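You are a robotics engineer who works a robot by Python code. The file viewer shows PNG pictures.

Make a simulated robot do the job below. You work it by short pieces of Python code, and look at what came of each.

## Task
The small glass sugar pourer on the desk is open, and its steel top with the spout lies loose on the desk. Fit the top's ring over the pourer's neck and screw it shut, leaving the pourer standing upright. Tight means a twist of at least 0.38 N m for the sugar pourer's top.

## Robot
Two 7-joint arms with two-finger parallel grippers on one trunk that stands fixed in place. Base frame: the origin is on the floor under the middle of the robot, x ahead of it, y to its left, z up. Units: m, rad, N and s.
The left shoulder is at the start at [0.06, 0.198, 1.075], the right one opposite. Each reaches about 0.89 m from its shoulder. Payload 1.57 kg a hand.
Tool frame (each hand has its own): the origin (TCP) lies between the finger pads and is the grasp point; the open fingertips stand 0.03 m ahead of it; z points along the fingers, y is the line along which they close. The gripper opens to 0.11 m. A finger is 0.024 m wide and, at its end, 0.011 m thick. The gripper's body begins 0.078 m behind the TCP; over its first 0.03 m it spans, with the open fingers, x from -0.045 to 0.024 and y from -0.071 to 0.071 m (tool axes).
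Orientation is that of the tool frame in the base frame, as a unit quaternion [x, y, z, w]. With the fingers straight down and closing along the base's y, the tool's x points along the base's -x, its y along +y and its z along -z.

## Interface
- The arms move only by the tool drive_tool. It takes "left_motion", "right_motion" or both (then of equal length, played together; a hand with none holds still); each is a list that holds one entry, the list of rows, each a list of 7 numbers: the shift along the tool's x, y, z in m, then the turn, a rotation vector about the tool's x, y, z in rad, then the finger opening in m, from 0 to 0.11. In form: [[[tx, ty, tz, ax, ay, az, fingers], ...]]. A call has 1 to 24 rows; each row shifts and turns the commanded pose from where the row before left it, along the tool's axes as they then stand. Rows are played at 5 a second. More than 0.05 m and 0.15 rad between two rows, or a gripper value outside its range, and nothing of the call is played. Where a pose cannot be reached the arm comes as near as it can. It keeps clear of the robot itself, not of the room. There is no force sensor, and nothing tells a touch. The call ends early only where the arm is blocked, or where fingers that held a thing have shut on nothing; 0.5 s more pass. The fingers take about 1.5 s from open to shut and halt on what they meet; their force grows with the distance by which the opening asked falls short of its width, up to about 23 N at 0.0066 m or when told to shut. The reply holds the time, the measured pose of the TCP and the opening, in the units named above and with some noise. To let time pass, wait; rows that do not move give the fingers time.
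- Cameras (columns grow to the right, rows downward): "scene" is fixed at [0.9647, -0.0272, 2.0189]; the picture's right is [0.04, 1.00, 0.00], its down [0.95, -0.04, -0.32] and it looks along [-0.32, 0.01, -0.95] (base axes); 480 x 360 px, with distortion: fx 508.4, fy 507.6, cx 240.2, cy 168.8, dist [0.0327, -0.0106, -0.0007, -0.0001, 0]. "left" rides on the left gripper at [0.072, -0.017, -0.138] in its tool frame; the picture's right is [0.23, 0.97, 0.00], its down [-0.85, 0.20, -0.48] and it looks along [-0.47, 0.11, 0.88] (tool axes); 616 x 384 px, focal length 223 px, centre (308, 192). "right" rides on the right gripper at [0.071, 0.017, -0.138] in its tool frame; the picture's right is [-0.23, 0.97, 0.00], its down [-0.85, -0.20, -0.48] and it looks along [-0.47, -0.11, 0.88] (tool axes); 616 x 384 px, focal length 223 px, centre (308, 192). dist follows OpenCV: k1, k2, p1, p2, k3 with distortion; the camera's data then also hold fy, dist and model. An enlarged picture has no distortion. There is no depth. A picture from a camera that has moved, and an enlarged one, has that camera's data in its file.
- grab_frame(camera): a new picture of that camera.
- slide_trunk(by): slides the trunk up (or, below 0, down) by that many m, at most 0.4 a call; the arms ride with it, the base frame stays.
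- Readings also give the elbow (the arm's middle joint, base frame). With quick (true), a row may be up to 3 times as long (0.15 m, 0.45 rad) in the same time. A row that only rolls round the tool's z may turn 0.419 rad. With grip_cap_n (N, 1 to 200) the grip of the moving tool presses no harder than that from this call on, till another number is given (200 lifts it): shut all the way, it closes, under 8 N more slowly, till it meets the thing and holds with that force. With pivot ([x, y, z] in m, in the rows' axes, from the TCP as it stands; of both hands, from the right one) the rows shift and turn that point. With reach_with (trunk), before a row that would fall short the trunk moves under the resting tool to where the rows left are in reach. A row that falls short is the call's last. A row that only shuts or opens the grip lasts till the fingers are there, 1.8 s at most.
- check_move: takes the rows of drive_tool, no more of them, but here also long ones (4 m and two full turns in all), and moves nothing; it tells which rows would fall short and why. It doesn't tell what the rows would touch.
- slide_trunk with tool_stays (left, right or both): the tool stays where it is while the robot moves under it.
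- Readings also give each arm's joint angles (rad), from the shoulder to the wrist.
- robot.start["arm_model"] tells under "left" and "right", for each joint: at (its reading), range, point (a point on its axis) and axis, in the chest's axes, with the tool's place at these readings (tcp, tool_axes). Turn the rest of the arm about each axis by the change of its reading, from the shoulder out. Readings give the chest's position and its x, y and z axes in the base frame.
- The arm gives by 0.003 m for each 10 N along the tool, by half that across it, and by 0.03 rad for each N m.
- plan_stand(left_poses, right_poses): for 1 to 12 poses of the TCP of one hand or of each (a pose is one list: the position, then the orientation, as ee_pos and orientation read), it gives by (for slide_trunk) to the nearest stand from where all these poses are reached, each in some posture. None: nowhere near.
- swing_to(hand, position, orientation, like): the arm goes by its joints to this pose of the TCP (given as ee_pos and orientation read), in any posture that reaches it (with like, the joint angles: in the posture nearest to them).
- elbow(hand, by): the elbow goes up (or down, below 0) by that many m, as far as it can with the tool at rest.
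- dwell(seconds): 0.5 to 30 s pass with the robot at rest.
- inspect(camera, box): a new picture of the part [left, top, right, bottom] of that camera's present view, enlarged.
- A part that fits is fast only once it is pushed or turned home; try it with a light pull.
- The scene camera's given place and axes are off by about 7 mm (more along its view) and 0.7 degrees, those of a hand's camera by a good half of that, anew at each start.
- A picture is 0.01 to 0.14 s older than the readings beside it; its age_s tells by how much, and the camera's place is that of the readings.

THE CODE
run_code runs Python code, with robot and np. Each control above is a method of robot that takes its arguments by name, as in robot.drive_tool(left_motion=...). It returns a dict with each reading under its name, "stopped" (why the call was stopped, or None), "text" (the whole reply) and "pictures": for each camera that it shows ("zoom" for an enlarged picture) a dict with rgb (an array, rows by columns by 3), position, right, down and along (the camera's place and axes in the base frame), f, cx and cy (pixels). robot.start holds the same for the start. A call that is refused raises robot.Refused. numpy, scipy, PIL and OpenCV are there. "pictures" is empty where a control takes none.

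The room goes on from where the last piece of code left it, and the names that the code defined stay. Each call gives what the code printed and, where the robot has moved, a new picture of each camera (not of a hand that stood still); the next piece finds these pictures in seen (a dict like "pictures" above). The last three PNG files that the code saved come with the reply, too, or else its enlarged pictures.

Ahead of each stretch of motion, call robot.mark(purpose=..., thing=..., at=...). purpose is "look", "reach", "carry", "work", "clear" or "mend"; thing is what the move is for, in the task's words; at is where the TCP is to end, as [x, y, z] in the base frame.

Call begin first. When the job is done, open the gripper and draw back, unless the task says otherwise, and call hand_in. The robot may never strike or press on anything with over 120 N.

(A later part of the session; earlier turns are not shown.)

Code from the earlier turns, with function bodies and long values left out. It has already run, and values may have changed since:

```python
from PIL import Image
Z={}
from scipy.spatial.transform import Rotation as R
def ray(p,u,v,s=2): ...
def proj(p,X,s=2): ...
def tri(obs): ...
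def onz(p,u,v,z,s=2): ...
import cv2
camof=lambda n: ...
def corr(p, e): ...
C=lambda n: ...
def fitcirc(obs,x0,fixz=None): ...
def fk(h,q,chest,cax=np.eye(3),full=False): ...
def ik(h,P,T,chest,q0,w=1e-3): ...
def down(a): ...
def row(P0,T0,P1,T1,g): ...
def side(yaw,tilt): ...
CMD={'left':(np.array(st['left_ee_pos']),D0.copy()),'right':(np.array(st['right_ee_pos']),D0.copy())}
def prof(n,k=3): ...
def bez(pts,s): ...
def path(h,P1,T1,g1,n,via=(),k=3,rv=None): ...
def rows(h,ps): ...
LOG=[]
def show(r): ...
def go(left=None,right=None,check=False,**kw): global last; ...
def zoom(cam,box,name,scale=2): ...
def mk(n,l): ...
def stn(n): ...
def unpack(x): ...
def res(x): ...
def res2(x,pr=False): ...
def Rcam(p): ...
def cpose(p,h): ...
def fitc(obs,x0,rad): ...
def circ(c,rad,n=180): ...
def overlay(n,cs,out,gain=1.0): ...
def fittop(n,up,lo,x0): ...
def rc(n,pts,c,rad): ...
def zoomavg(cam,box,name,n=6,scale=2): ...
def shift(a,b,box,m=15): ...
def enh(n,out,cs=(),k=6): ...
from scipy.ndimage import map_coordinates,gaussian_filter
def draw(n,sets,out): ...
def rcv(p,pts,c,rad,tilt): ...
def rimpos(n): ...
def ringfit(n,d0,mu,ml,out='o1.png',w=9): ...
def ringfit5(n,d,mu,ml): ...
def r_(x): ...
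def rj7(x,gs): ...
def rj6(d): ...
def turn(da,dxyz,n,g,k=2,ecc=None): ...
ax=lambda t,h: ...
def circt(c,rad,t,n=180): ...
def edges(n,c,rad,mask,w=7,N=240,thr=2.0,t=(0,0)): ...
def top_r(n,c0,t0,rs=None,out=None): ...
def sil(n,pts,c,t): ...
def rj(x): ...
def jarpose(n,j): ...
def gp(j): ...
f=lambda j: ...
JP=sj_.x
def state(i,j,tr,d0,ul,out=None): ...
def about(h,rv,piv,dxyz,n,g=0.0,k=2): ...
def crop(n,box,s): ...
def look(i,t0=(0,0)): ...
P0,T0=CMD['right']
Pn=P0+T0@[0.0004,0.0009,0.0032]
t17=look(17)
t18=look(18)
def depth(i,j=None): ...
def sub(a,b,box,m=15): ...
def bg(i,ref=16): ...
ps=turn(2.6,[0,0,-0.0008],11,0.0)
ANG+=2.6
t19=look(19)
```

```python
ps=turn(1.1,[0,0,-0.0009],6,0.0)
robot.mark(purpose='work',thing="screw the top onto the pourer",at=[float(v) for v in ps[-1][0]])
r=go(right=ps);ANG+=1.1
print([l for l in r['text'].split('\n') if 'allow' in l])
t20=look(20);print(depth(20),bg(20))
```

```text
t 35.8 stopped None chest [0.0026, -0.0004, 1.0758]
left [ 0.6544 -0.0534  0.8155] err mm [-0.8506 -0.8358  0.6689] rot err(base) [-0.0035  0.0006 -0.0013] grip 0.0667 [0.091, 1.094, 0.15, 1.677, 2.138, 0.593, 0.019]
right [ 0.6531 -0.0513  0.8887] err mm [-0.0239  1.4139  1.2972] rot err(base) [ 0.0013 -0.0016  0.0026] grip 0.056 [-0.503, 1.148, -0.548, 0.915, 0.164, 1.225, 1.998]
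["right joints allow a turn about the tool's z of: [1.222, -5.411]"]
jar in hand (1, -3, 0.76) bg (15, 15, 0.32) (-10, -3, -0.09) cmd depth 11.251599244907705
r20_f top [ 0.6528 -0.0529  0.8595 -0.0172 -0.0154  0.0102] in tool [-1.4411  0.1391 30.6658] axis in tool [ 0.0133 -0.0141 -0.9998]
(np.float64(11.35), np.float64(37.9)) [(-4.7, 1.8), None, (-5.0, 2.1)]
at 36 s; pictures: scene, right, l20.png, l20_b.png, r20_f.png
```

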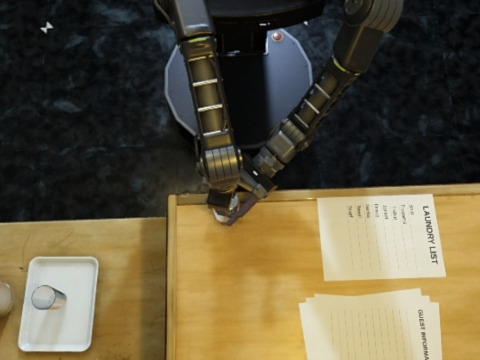

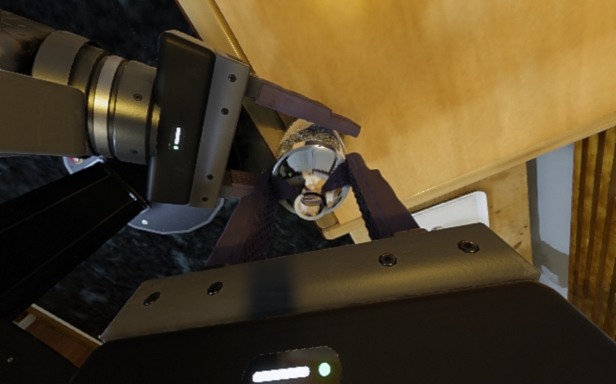

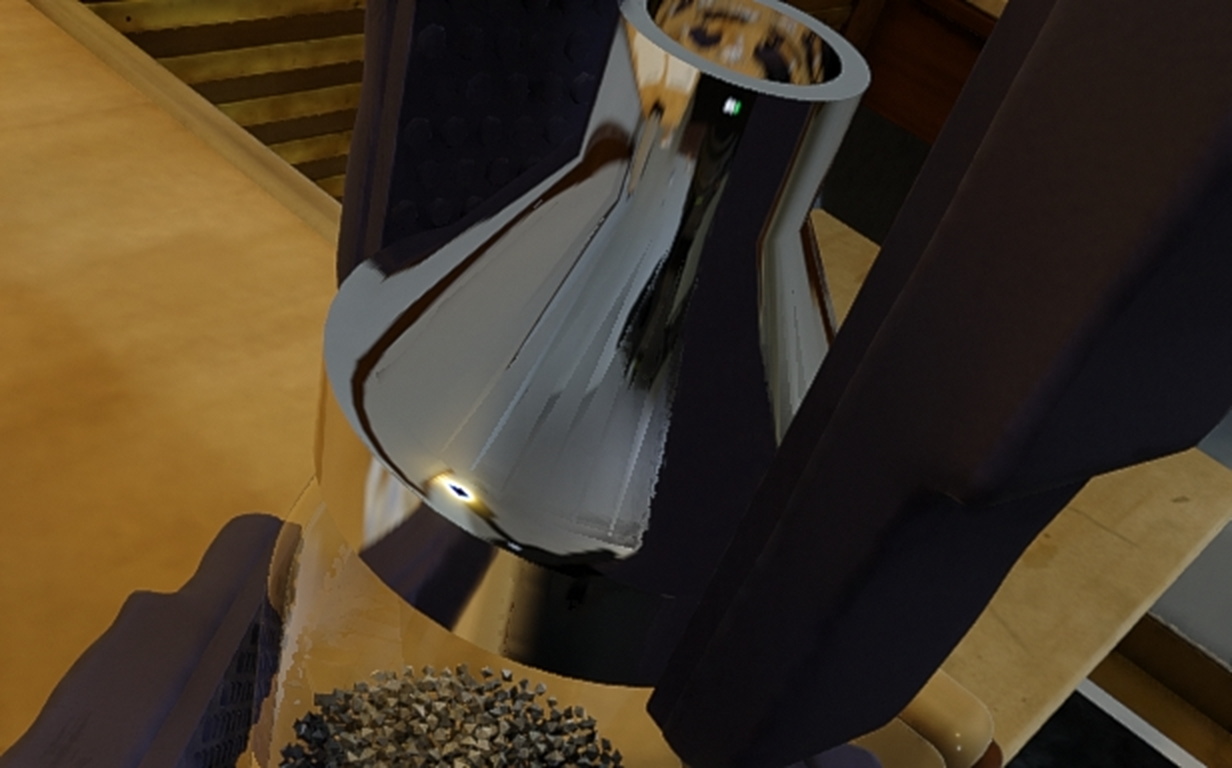

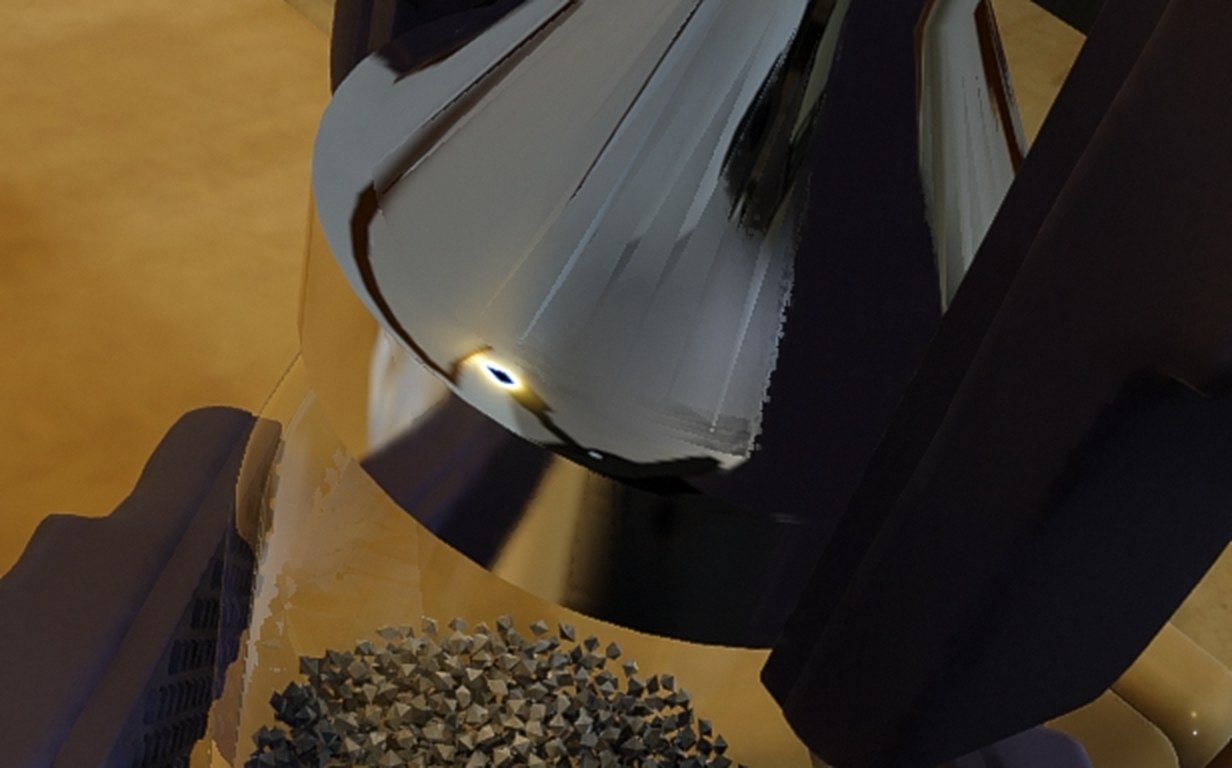

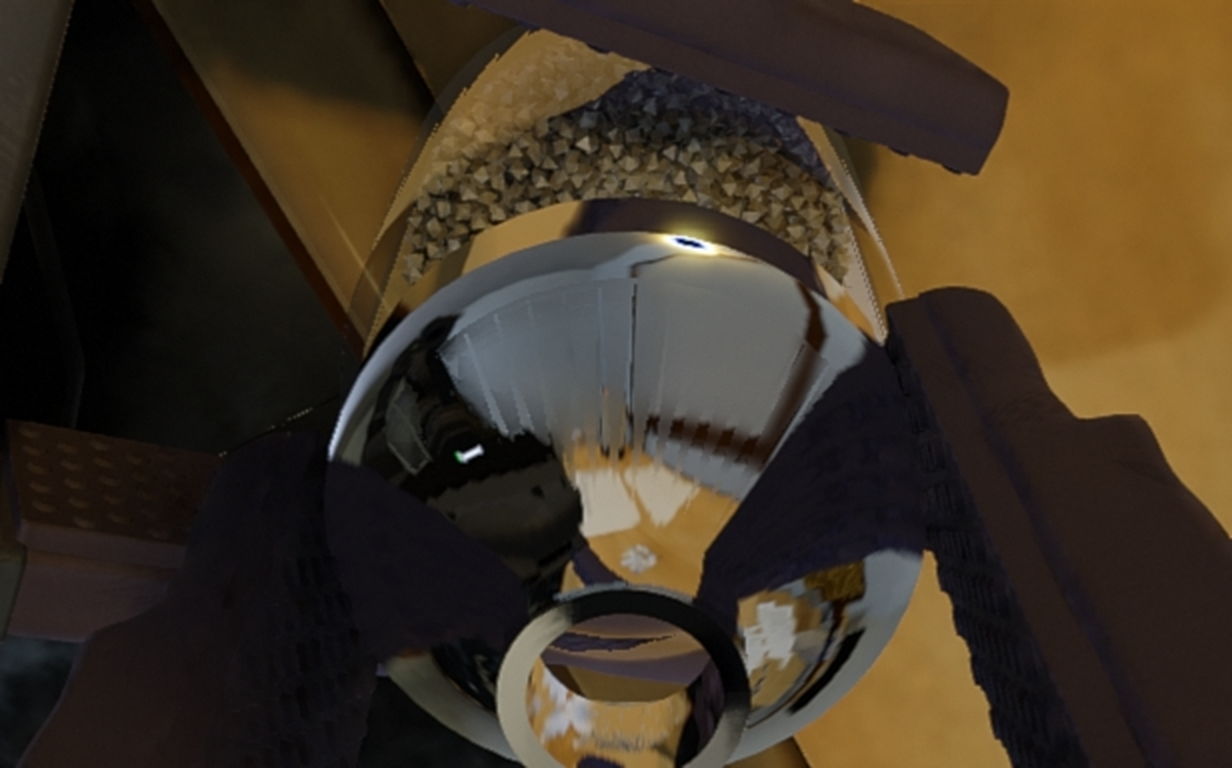

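```python
def full(i,n=4):
    for cam in('left','right'):
        a=[robot.grab_frame(camera=cam)['pictures'][cam] for _ in range(n)]
        Z[f'{cam[0]}{i}_full']=dict(a[0],rgb=np.mean([p['rgb'] for p in a],0).round().astype(np.uint8))
def deskmotion(a,b,pr=True):
    # yaw and shift of a hand camera between two pictures, from features on the desk plane
    ga,gb=[cv2.cvtColor(Z[n]['rgb'],cv2.COLOR_RGB2GRAY) for n in(a,b)]
    pa,pb=C(a),C(b)
    def ortho(p,g):
        xs,ys=np.meshgrid(np.arange(.70,1.06,.001),np.arange(-.19,.30,.001));X=np.stack([xs,ys,0*xs+.7597],-1)
        q=(proj(p,X,1)-.5).astype(np.float32);return cv2.remap(g,q[...,0],q[...,1],cv2.INTER_CUBIC),q
    return ortho(pa,ga),ortho(pb,gb)
def yawlag(i):
    P,T=cpose(Z[f'r{i}_f'],'right');return R.from_matrix(T@CMDS[i].T).as_rotvec()
CMDS={16:LOG[-5][0]['right'][1],17:LOG[-4][0]['right'][1],18:LOG[-3][0]['right'][1],19:LOG[-2][0]['right'][1],20:LOG[-1][0]['right'][1]}
for i in CMDS:print(i,yawlag(i))
full(20)
ECC=np.array([-0.001,0,0])
ps=[(*CMD['right'],0.0)]+turn(0.15,[0,0,0.0003],4,0.0)
robot.mark(purpose='work',thing="tighten the top",at=[float(v) for v in ps[-1][0]])
r=go(right=ps,grip_cap_n=200);ANG+=.15;CMDS[21]=CMD['right'][1];pivR=np.array([-.0014,0,.0307])
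t21=look(21);print(depth(21),bg(21),yawlag(21));full(21)
```

```text
16 [0.0013 0.0025 0.0017]
17 [ 0.0025  0.0016 -0.0004]
18 [0.0043 0.0006 0.0043]
19 [-0.0004 -0.0042  0.0031]
20 [ 0.0011 -0.0011  0.0063]
t 37.6 stopped None chest [0.0026, -0.0005, 1.0758]
left [ 0.654  -0.0532  0.8156] err mm [-1.2506 -0.6358  0.7689] rot err(base) [0.0018 0.0055 0.0059] grip 0.0666 [0.086, 1.089, 0.148, 1.682, 2.157, 0.586, 0.01]
right [ 0.6533 -0.0511  0.8886] err mm [0.0346 1.663  0.8965] rot err(base) [-0.0025  0.0035  0.015 ] grip 0.056 [-0.51, 1.162, -0.572, 0.899, 0.187, 1.239, 2.129]
jar in hand (5, -3, 0.64) bg (7, 13, -0.01) (15, 14, -0.03) cmd depth 10.950934662387724
r21_f top [ 0.6535 -0.053   0.858  -0.0163 -0.0099  0.0102] in tool [-1.3775  0.1517 30.6434] axis in tool [ 0.0086 -0.0147 -0.9999]
(np.float64(11.85), np.float64(31.5)) [(1.1, -5.9), None, (-2.2, 0.9)] [-0.0008  0.0045  0.0192]
at 38 s; pictures: scene, right, l21.png, l21_b.png, r21_f.png
```

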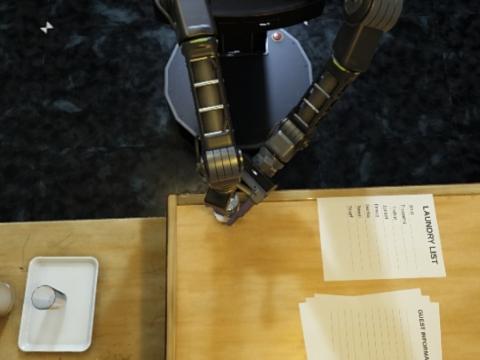

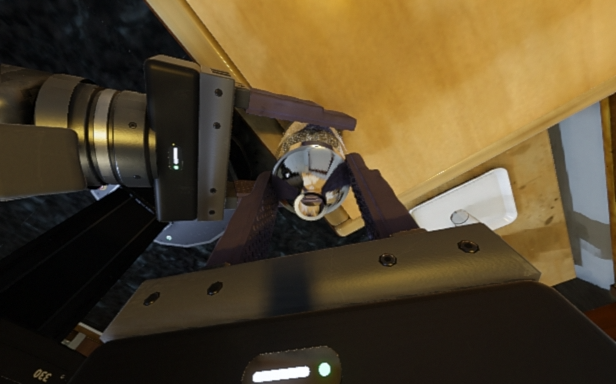

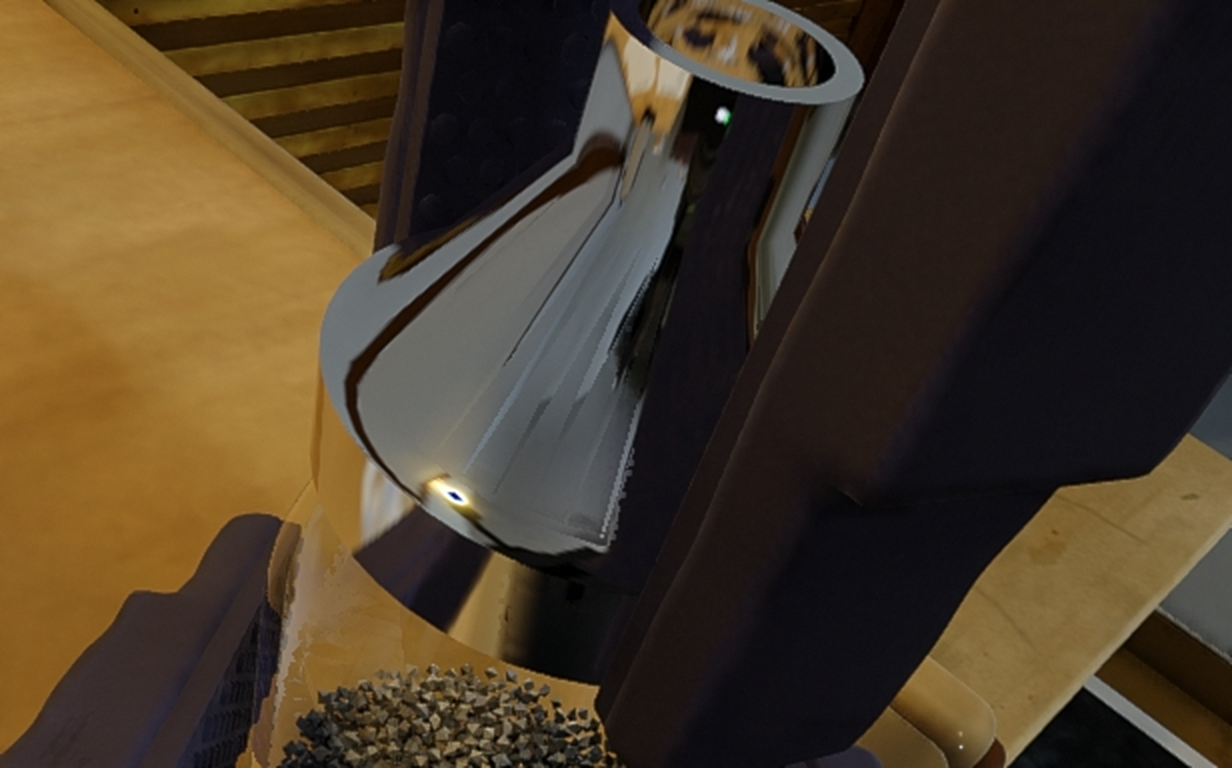

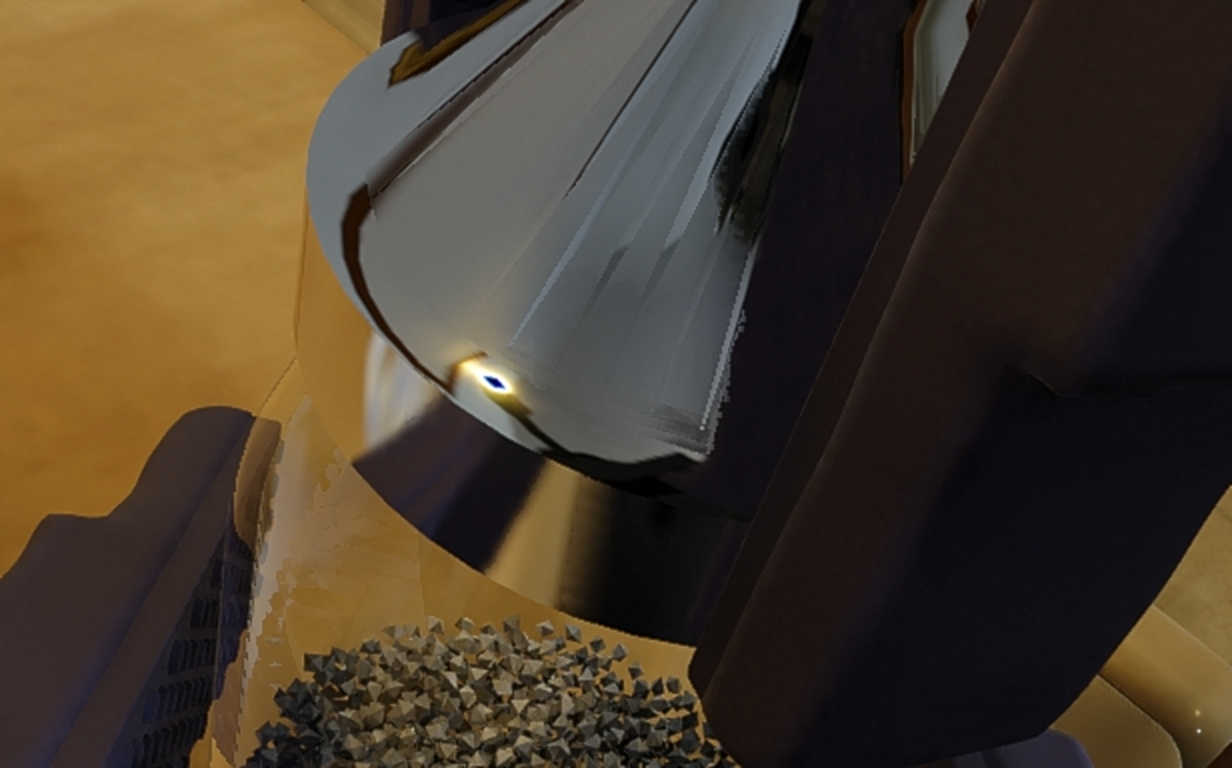

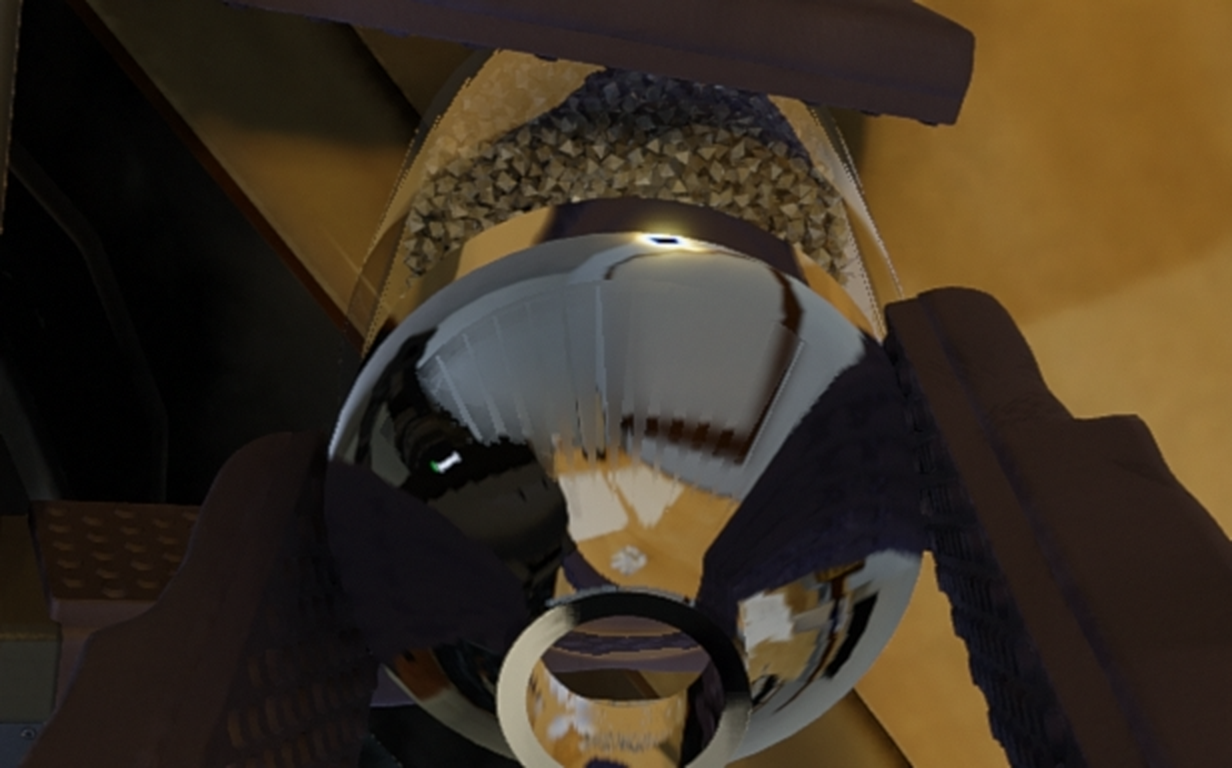

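```python
for k,idx in((16,-6),(17,-5),(18,-4),(19,-3),(20,-2),(21,-1)):
    cm,r_=LOG[idx]
    for h in('left','right'):
        P,T=fk(h,r_[h+'_joint angles'],np.array(r_['chest position']),np.array(r_['chest axes']).T)
        print(k,h,(P-cm[h][0])*1000,R.from_matrix(T@cm[h][1].T).as_rotvec(),end='   ')
    print()
def cammotion(a,b,mask):
    ga,gb=[cv2.equalizeHist(cv2.cvtColor(Z[n]['rgb'],cv2.COLOR_RGB2GRAY)) for n in(a,b)]
    return ga,gb
for i in(16,18,19,20,21):
    print(i,[sub('l15_b',f'l{i}_b',b) for b in((400,615,600,680),(290,660,380,750),(590,660,680,750),(420,690,560,750))])
Image.fromarray(np.vstack([np.hstack([Z['l20_full']['rgb'],Z['l21_full']['rgb']]),np.hstack([Z['r20_full']['rgb'],Z['r21_full']['rgb']])])).save('o1.png')
zoomavg('scene',[175,150,295,240],'s21');
```

```text
16 left [-3.3428 -0.4503  0.0775] [-0.0006 -0.0015 -0.0002]   16 right [-2.0745  0.6589  2.8579] [-0.0004  0.0011 -0.0015]   
17 left [-3.4169 -0.5503  0.1425] [-0.0006 -0.0016 -0.0002]   17 right [-1.4036  0.3799  2.0378] [ 0.0002 -0.0003 -0.0043]   
18 left [-3.0965 -0.2011  1.0389] [ 0.0011 -0.0038 -0.0012]   18 right [-1.5159  0.2064  3.5467] [0.0055 0.0001 0.0024]   
19 left [-4.2094 -0.2081  0.1834] [-0.0027 -0.0031 -0.0018]   19 right [-1.9935  0.3625  1.693 ] [-0.0004 -0.0051 -0.0011]   
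20 left [-3.4241 -0.7389  0.5017] [-0.0029 -0.0017 -0.0025]   20 right [-2.1242  0.5328  2.8278] [ 0.0027 -0.0033  0.0063]   
21 left [-3.1408 -0.1153  0.5989] [0.003  0.0029 0.0054]   21 right [-1.9302  1.1441  2.4452] [-0.0007  0.0013  0.0184]   
16 [None, (-0.2, 0.1), (-0.1, 0.1), None]
18 [(0.0, 0.0), (-0.0, 0.0), (-0.2, -0.0), None]
19 [(0.4, -0.7), (0.4, -0.5), (0.4, -0.5), (0.4, -0.4)]
20 [None, (1.1, -2.9), (1.6, -2.4), (1.2, -2.2)]
21 [None, None, None, None]
at 38 s; pictures: o1.png, s21.png
```

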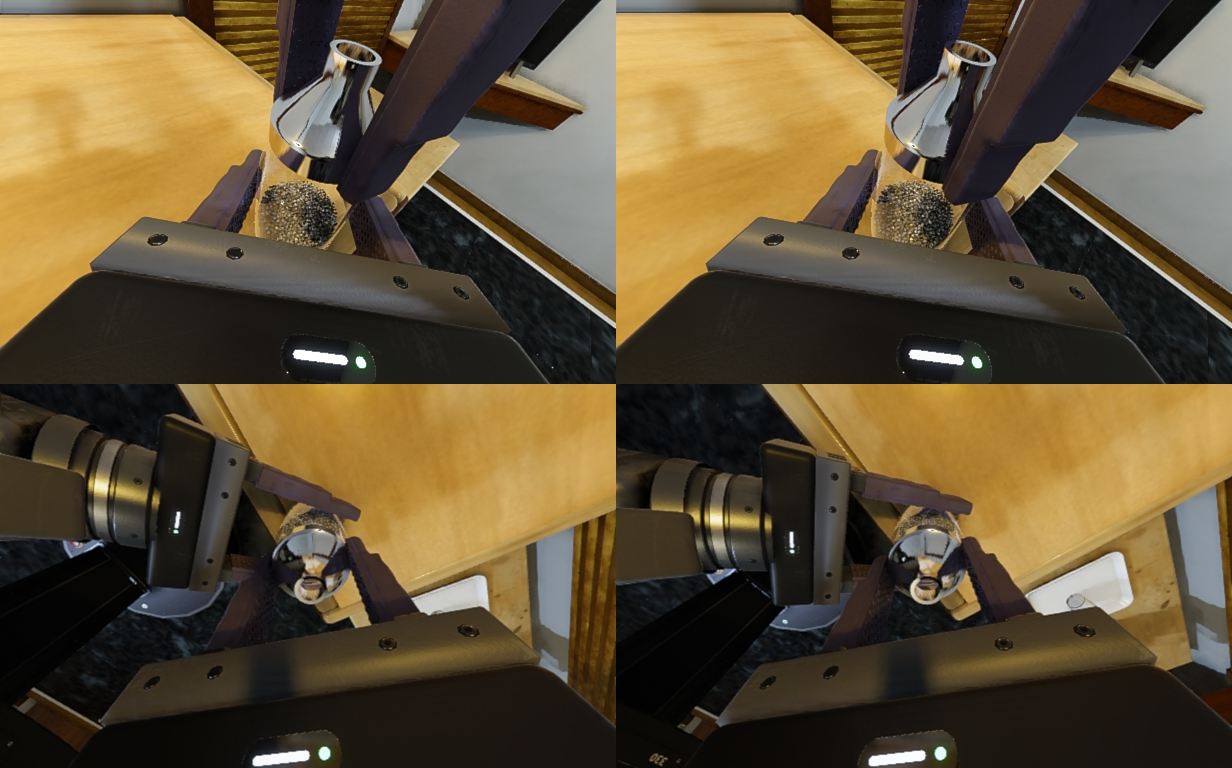

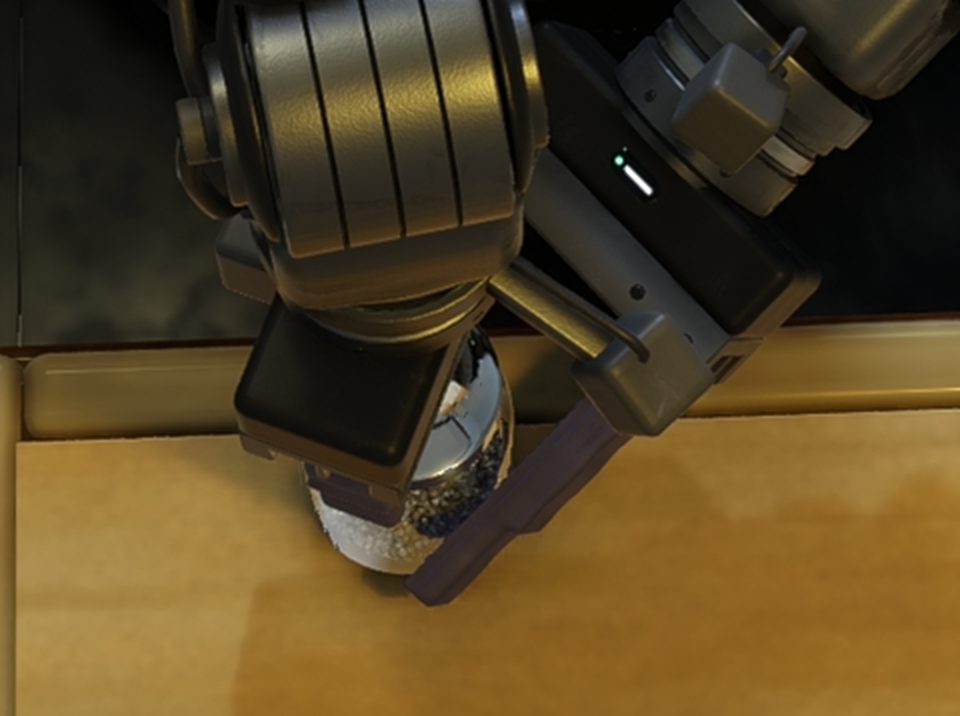

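```python
ps=turn(0.12,[-0.0003,-0.0003,-0.0002],4,0.0)
robot.mark(purpose='work',thing="tighten the top",at=[float(v) for v in ps[-1][0]])
r=go(right=ps);ANG+=.12;CMDS[22]=CMD['right'][1]
t22=look(22);print(depth(22),bg(22),yawlag(22));full(22)
for h in('left','right'):
    P,T=fk(h,r[h+'_joint angles'],np.array(r['chest position']),np.array(r['chest axes']).T);print(h,(P-CMD[h][0])*1000,R.from_matrix(T@CMD[h][1].T).as_rotvec())
print([shift('l21_b','l22_b',b,m=16) for b in((400,615,600,680),(290,660,380,750),(420,690,560,750))])
```

```text
t 38.9 stopped None chest [0.0027, -0.0004, 1.0758]
left [ 0.654  -0.0537  0.8154] err mm [-1.2506 -1.1358  0.5689] rot err(base) [0.0019 0.0042 0.0012] grip 0.0665 [0.086, 1.089, 0.15, 1.682, 2.152, 0.585, 0.012]
right [ 0.6531 -0.0516  0.8882] err mm [0.0276 1.5173 0.696 ] rot err(base) [0.0002 0.003  0.0146] grip 0.056 [-0.52, 1.161, -0.593, 0.911, 0.208, 1.23, 2.241]
jar in hand (9, -2, 0.5) bg (-15, -15, -0.1) (3, 2, -0.05) cmd depth 11.15039833807485
r22_f top [ 0.6524 -0.0521  0.858  -0.0153 -0.0108  0.0102] in tool [-1.3836  0.1774 30.6317] axis in tool [ 0.0089 -0.0149 -0.9999]
(np.float64(12.25), np.float64(24.6)) [(-4.1, -7.8), None, (-3.8, -1.5)] [0.0017 0.0018 0.0175]
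left [-3.7234 -1.3419  1.0238] [0.0026 0.0025 0.0013]
right [-1.5887  0.9149  2.3918] [ 0.0013 -0.0031  0.0154]
[(6, 1, 0.7), (5, -3, 0.84), (4, 0, 0.83)]
at 39 s; pictures: scene, right, l22.png, l22_b.png, r22_f.png
```

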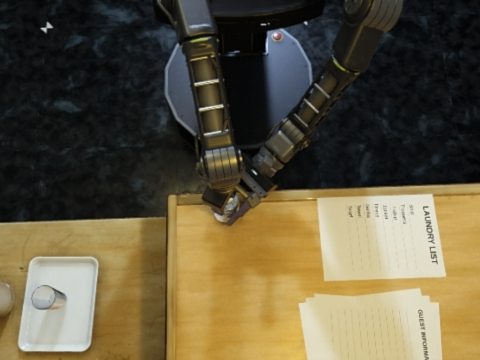

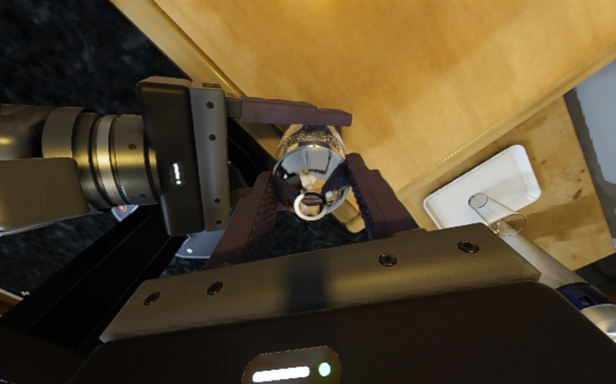

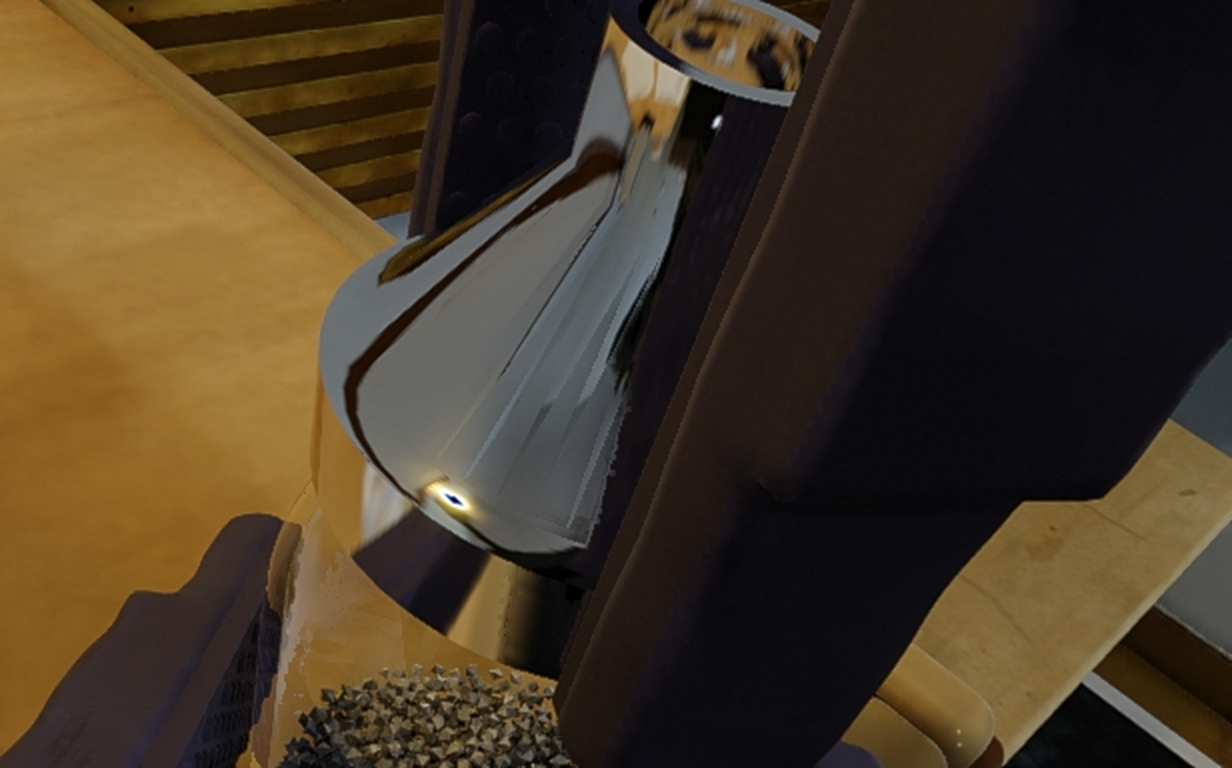

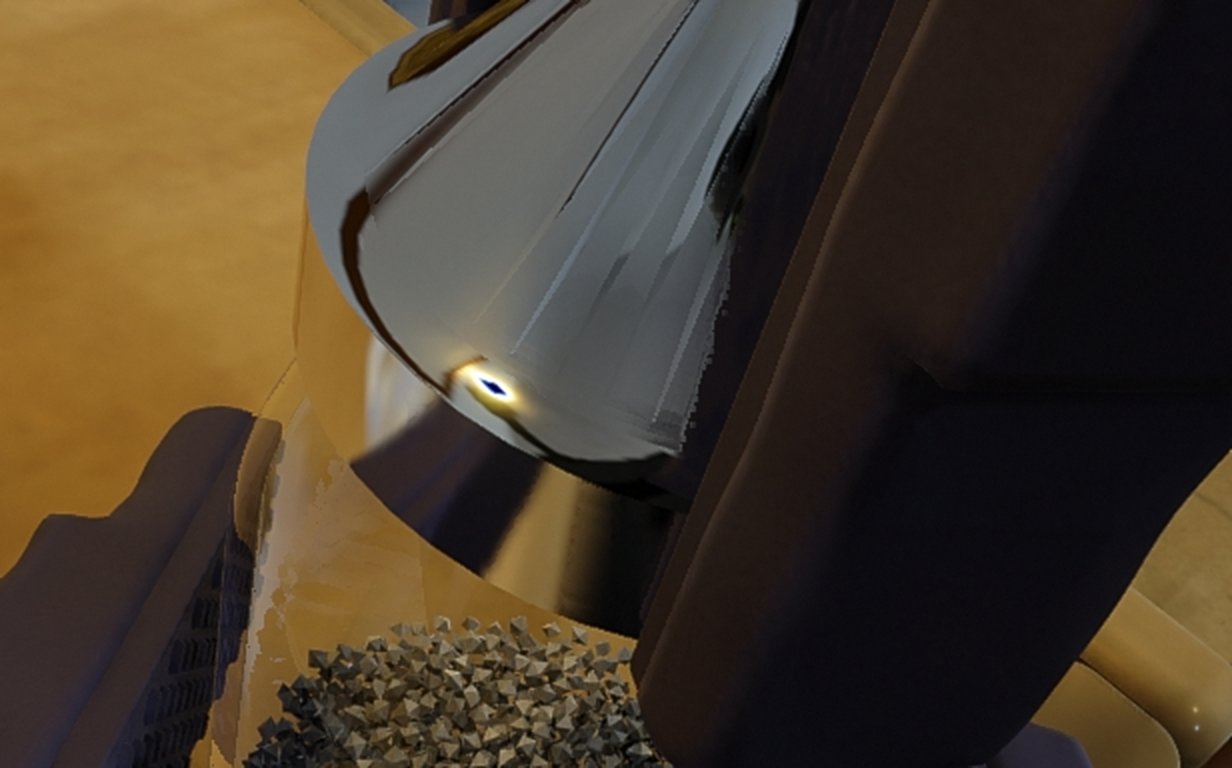

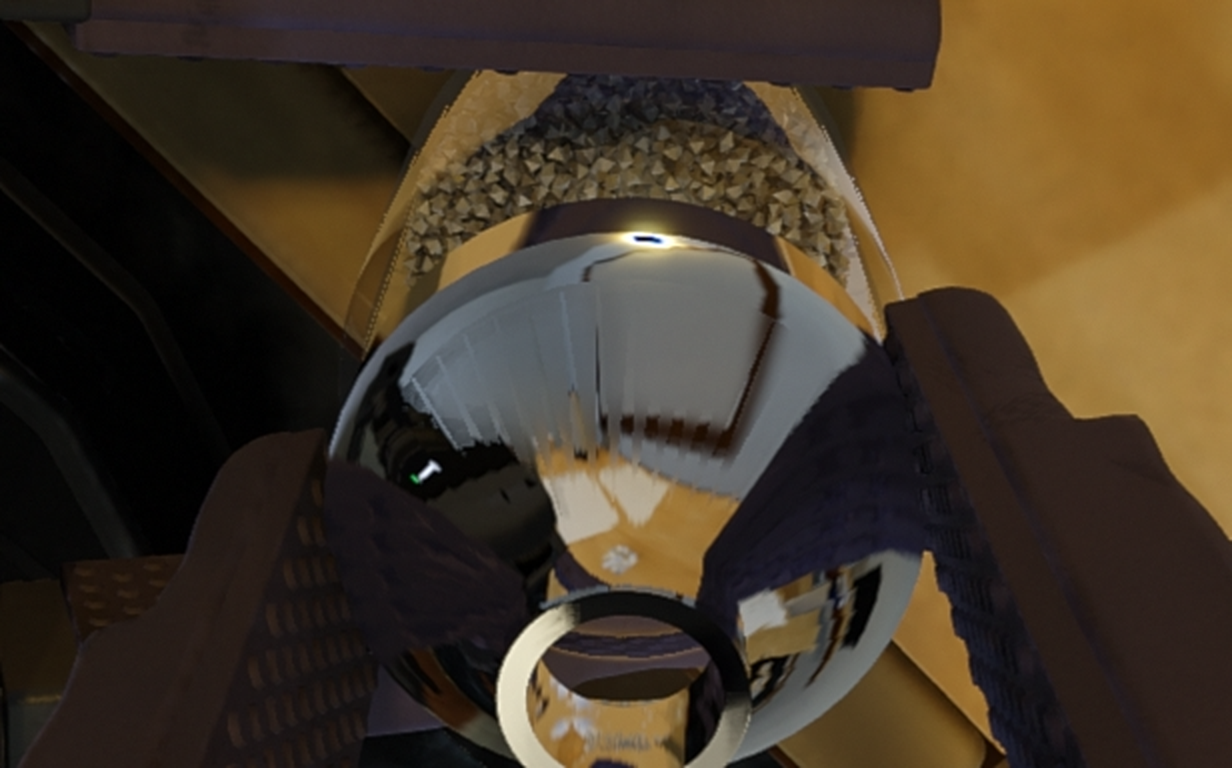

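```python
def unwrap(n,tp,r0=.012,r1=.029,N=1440,M=120):
    # cone surface unwrapped by azimuth in the right tool's frame
    P,T=cpose(Z[n],'right');c=tp[:3];Rt=R.from_rotvec([*tp[3:5],0]).as_matrix();a0=np.arctan2(T[1,0],T[0,0])
    a=a0+np.linspace(1.0,-1.4,N);rr=np.linspace(r1,r0,M);h=np.interp(rr,[.0102,.026,.0291],[.031,.016,.012])
    X=c+np.stack([rr[:,None]*np.cos(a),rr[:,None]*np.sin(a),h[:,None]+0*a],-1)@Rt.T
    q=(proj(C(n),X,1)-.5).astype(np.float32);return cv2.remap(Z[n]['rgb'],q[...,0],q[...,1],cv2.INTER_CUBIC)
U=[unwrap(f'r{i}',t) for i,t in((17,t17),(18,t18),(19,t19),(20,t20),(21,t21),(22,t22))]
def hp(im,k=5):
    im=im.astype(np.float32);return np.clip(128+k*(im-cv2.GaussianBlur(im,(0,0),12)),0,255).astype(np.uint8)
Image.fromarray(np.vstack([hp(u) for u in U])).save('o1.png')
Image.fromarray(np.vstack([np.hstack([Z[f'l{i}z']['rgb'],hp(Z[f'l{i}_b']['rgb'],4)]) for i in(20,21,22)])).save('o2.png')
```

```text
at 39 s; pictures: o1.png, o2.png
```

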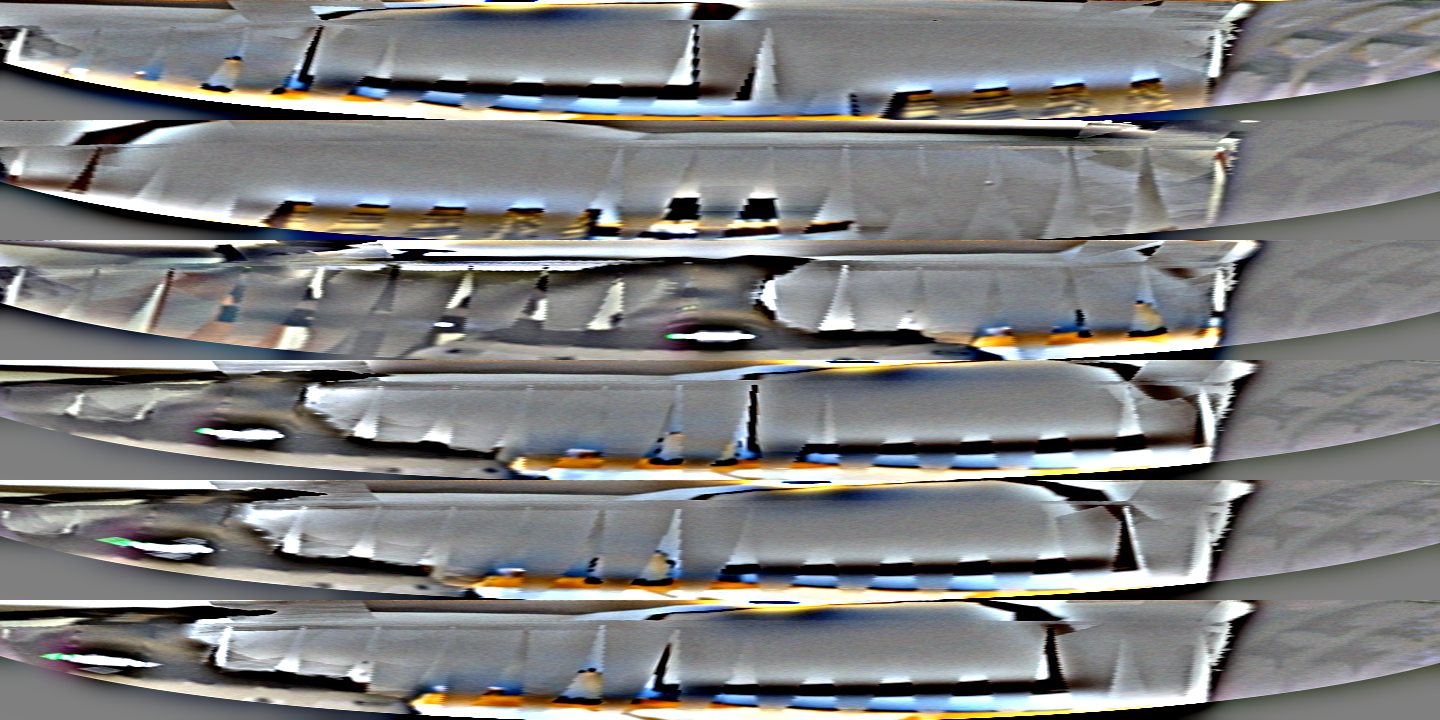

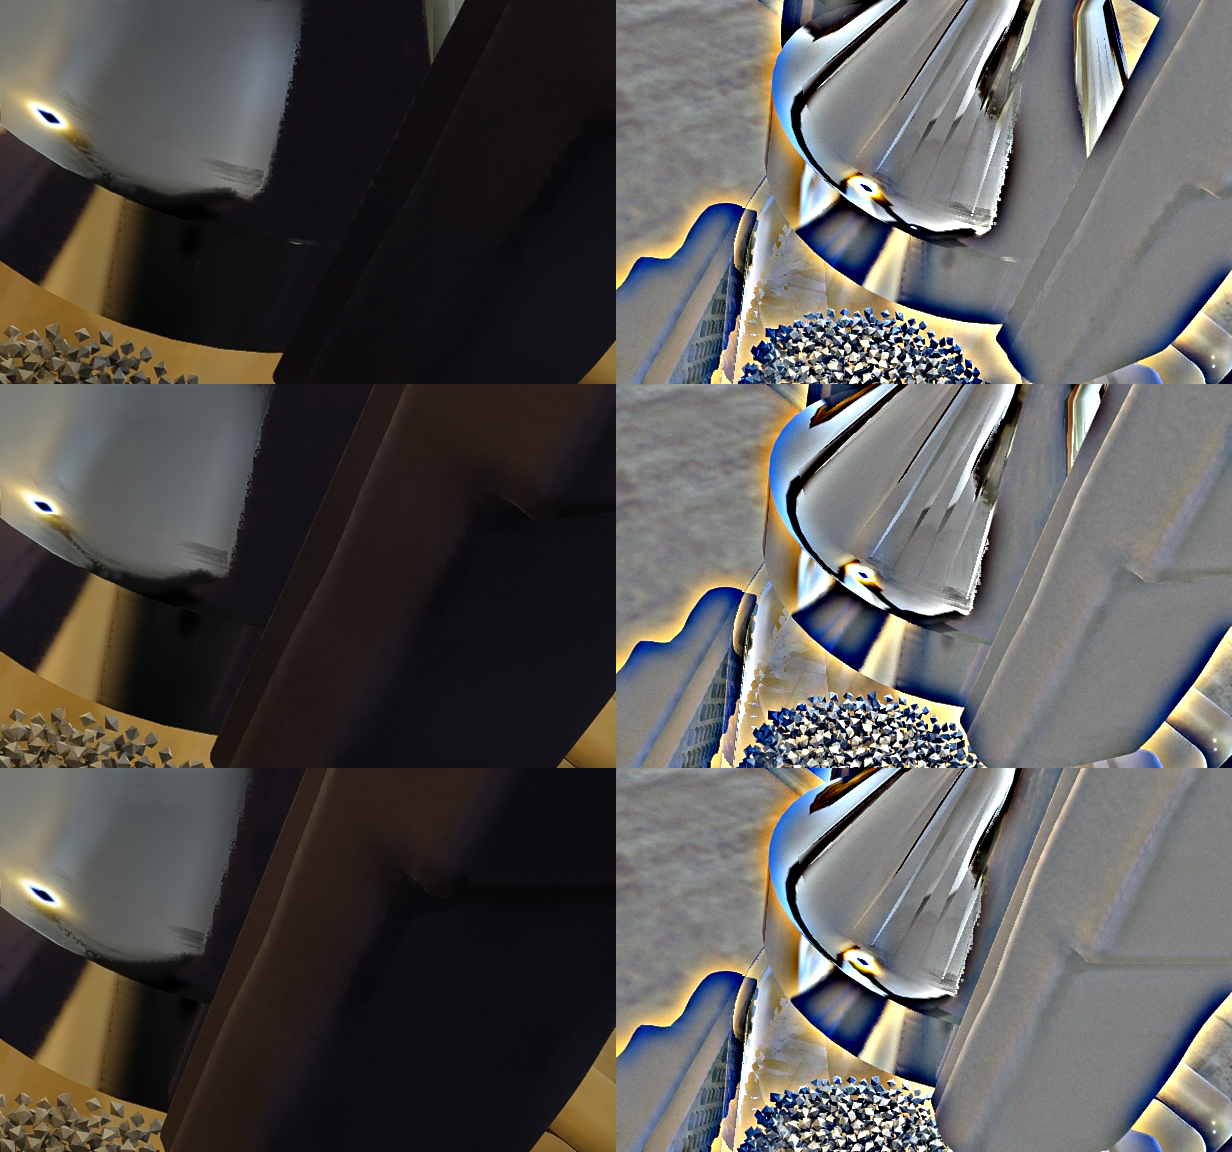

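```python
def report(i):
    global pivR
    CMDS[i]=CMD['right'][1];t=look(i);globals()[f't{i}']=t;print(depth(i),bg(i),'cam lag',yawlag(i))
    for h in('left','right'):
        P,T=fk(h,last[h+'_joint angles'],np.array(last['chest position']),np.array(last['chest axes']).T);print(h,(P-CMD[h][0])*1000,R.from_matrix(T@CMD[h][1].T).as_rotvec())
    print('jar turn',jarturn(i-1,i))
    Image.fromarray(np.vstack([hp(unwrap(f'r{k}',globals()[f't{k}'])) for k in range(i-2,i+1)])).save('o1.png')
def jarturn(a,b):
    # turn of the sugar's surface about the pourer's axis, clockwise from above, between two left pictures
    na=f'l{a}_b';p=C(na);cj,tj=jarpose(na,[.05,-.0004,0]);c=cj-ax(tj,.076);Rt=R.from_rotvec([*tj,0]).as_matrix()
    ga,gb=[cv2.cvtColor(Z[f'l{k}_b']['rgb'],cv2.COLOR_RGB2GRAY).astype(np.float32) for k in(a,b)]
    ga,gb=[cv2.GaussianBlur(g,(0,0),1)-cv2.GaussianBlur(g,(0,0),6) for g in(ga,gb)]
    xs,ys=np.meshgrid(np.arange(-.028,.028,.0003),np.arange(-.028,.028,.0003));L=np.stack([xs,ys,0*xs],-1).reshape(-1,3);L=L[np.linalg.norm(L,axis=1)<.028]
    qa=proj(p,c+L@Rt.T,1);ok=(qa[:,1]<378)&(qa[:,0]<265);L=L[ok];qa=qa[ok];va=map_coordinates(ga,qa.T[::-1],order=1);best=[]
    for th in np.arange(-.1,.5,.005):
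        qb=proj(p,c+R.from_rotvec([0,0,-th]).apply(L)@Rt.T,1);ok=(qb[:,1]<378)&(qb[:,0]<265)
        for dv in(-2,-1,0,1,2):
            best.append((np.corrcoef(va[ok],map_coordinates(gb,(qb[ok]+[0,dv]).T[::-1],order=1))[0,1],th,dv))
    return np.array(max(best))
print(jarturn(19,20),jarturn(20,21),jarturn(21,22))
ps=turn(0.25,[0,0,-0.0002],6,0.0)
robot.mark(purpose='work',thing="tighten the top",at=[float(v) for v in ps[-1][0]])
r=go(right=ps);ANG+=.25;report(23)
```

```text
[ 0.8899  0.005  -1.    ] [0.8735 0.03   0.    ] [0.8765 0.03   0.    ]
t 40.5 stopped None chest [0.0026, -0.0004, 1.0758]
left [ 0.6537 -0.0532  0.8135] err mm [-1.5506 -0.6358 -1.3311] rot err(base) [ 0.0014  0.0069 -0.008 ] grip 0.0652 [0.093, 1.091, 0.154, 1.676, 2.122, 0.579, 0.033]
right [ 0.652  -0.0507  0.8877] err mm [-1.2703  2.569   0.3949] rot err(base) [0.0009 0.0014 0.0266] grip 0.0561 [-0.534, 1.173, -0.632, 0.909, 0.246, 1.237, 2.466]
jar in hand (-15, 15, 0.13) bg (15, -12, -0.09) (-8, -4, 0.79) cmd depth 11.349303401808285
r23_f top [ 0.6516 -0.0528  0.8577 -0.0152 -0.0074  0.0102] in tool [-1.2521  0.1745 30.5775] axis in tool [ 0.0065 -0.0138 -0.9999]
(np.float64(13.65), np.float64(14.0)) [None, None, (-10.5, -4.3)] cam lag [0.0009 0.0022 0.0266]
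left [-4.2626 -1.023   0.1919] [ 0.0022  0.0063 -0.0084]
right [-2.4278  0.5334  1.8399] [-0.001   0.0004  0.0246]
jar turn [ 0.1086  0.005  -2.    ]
at 41 s; pictures: scene, right, l23_b.png, r23_f.png, o1.png
```

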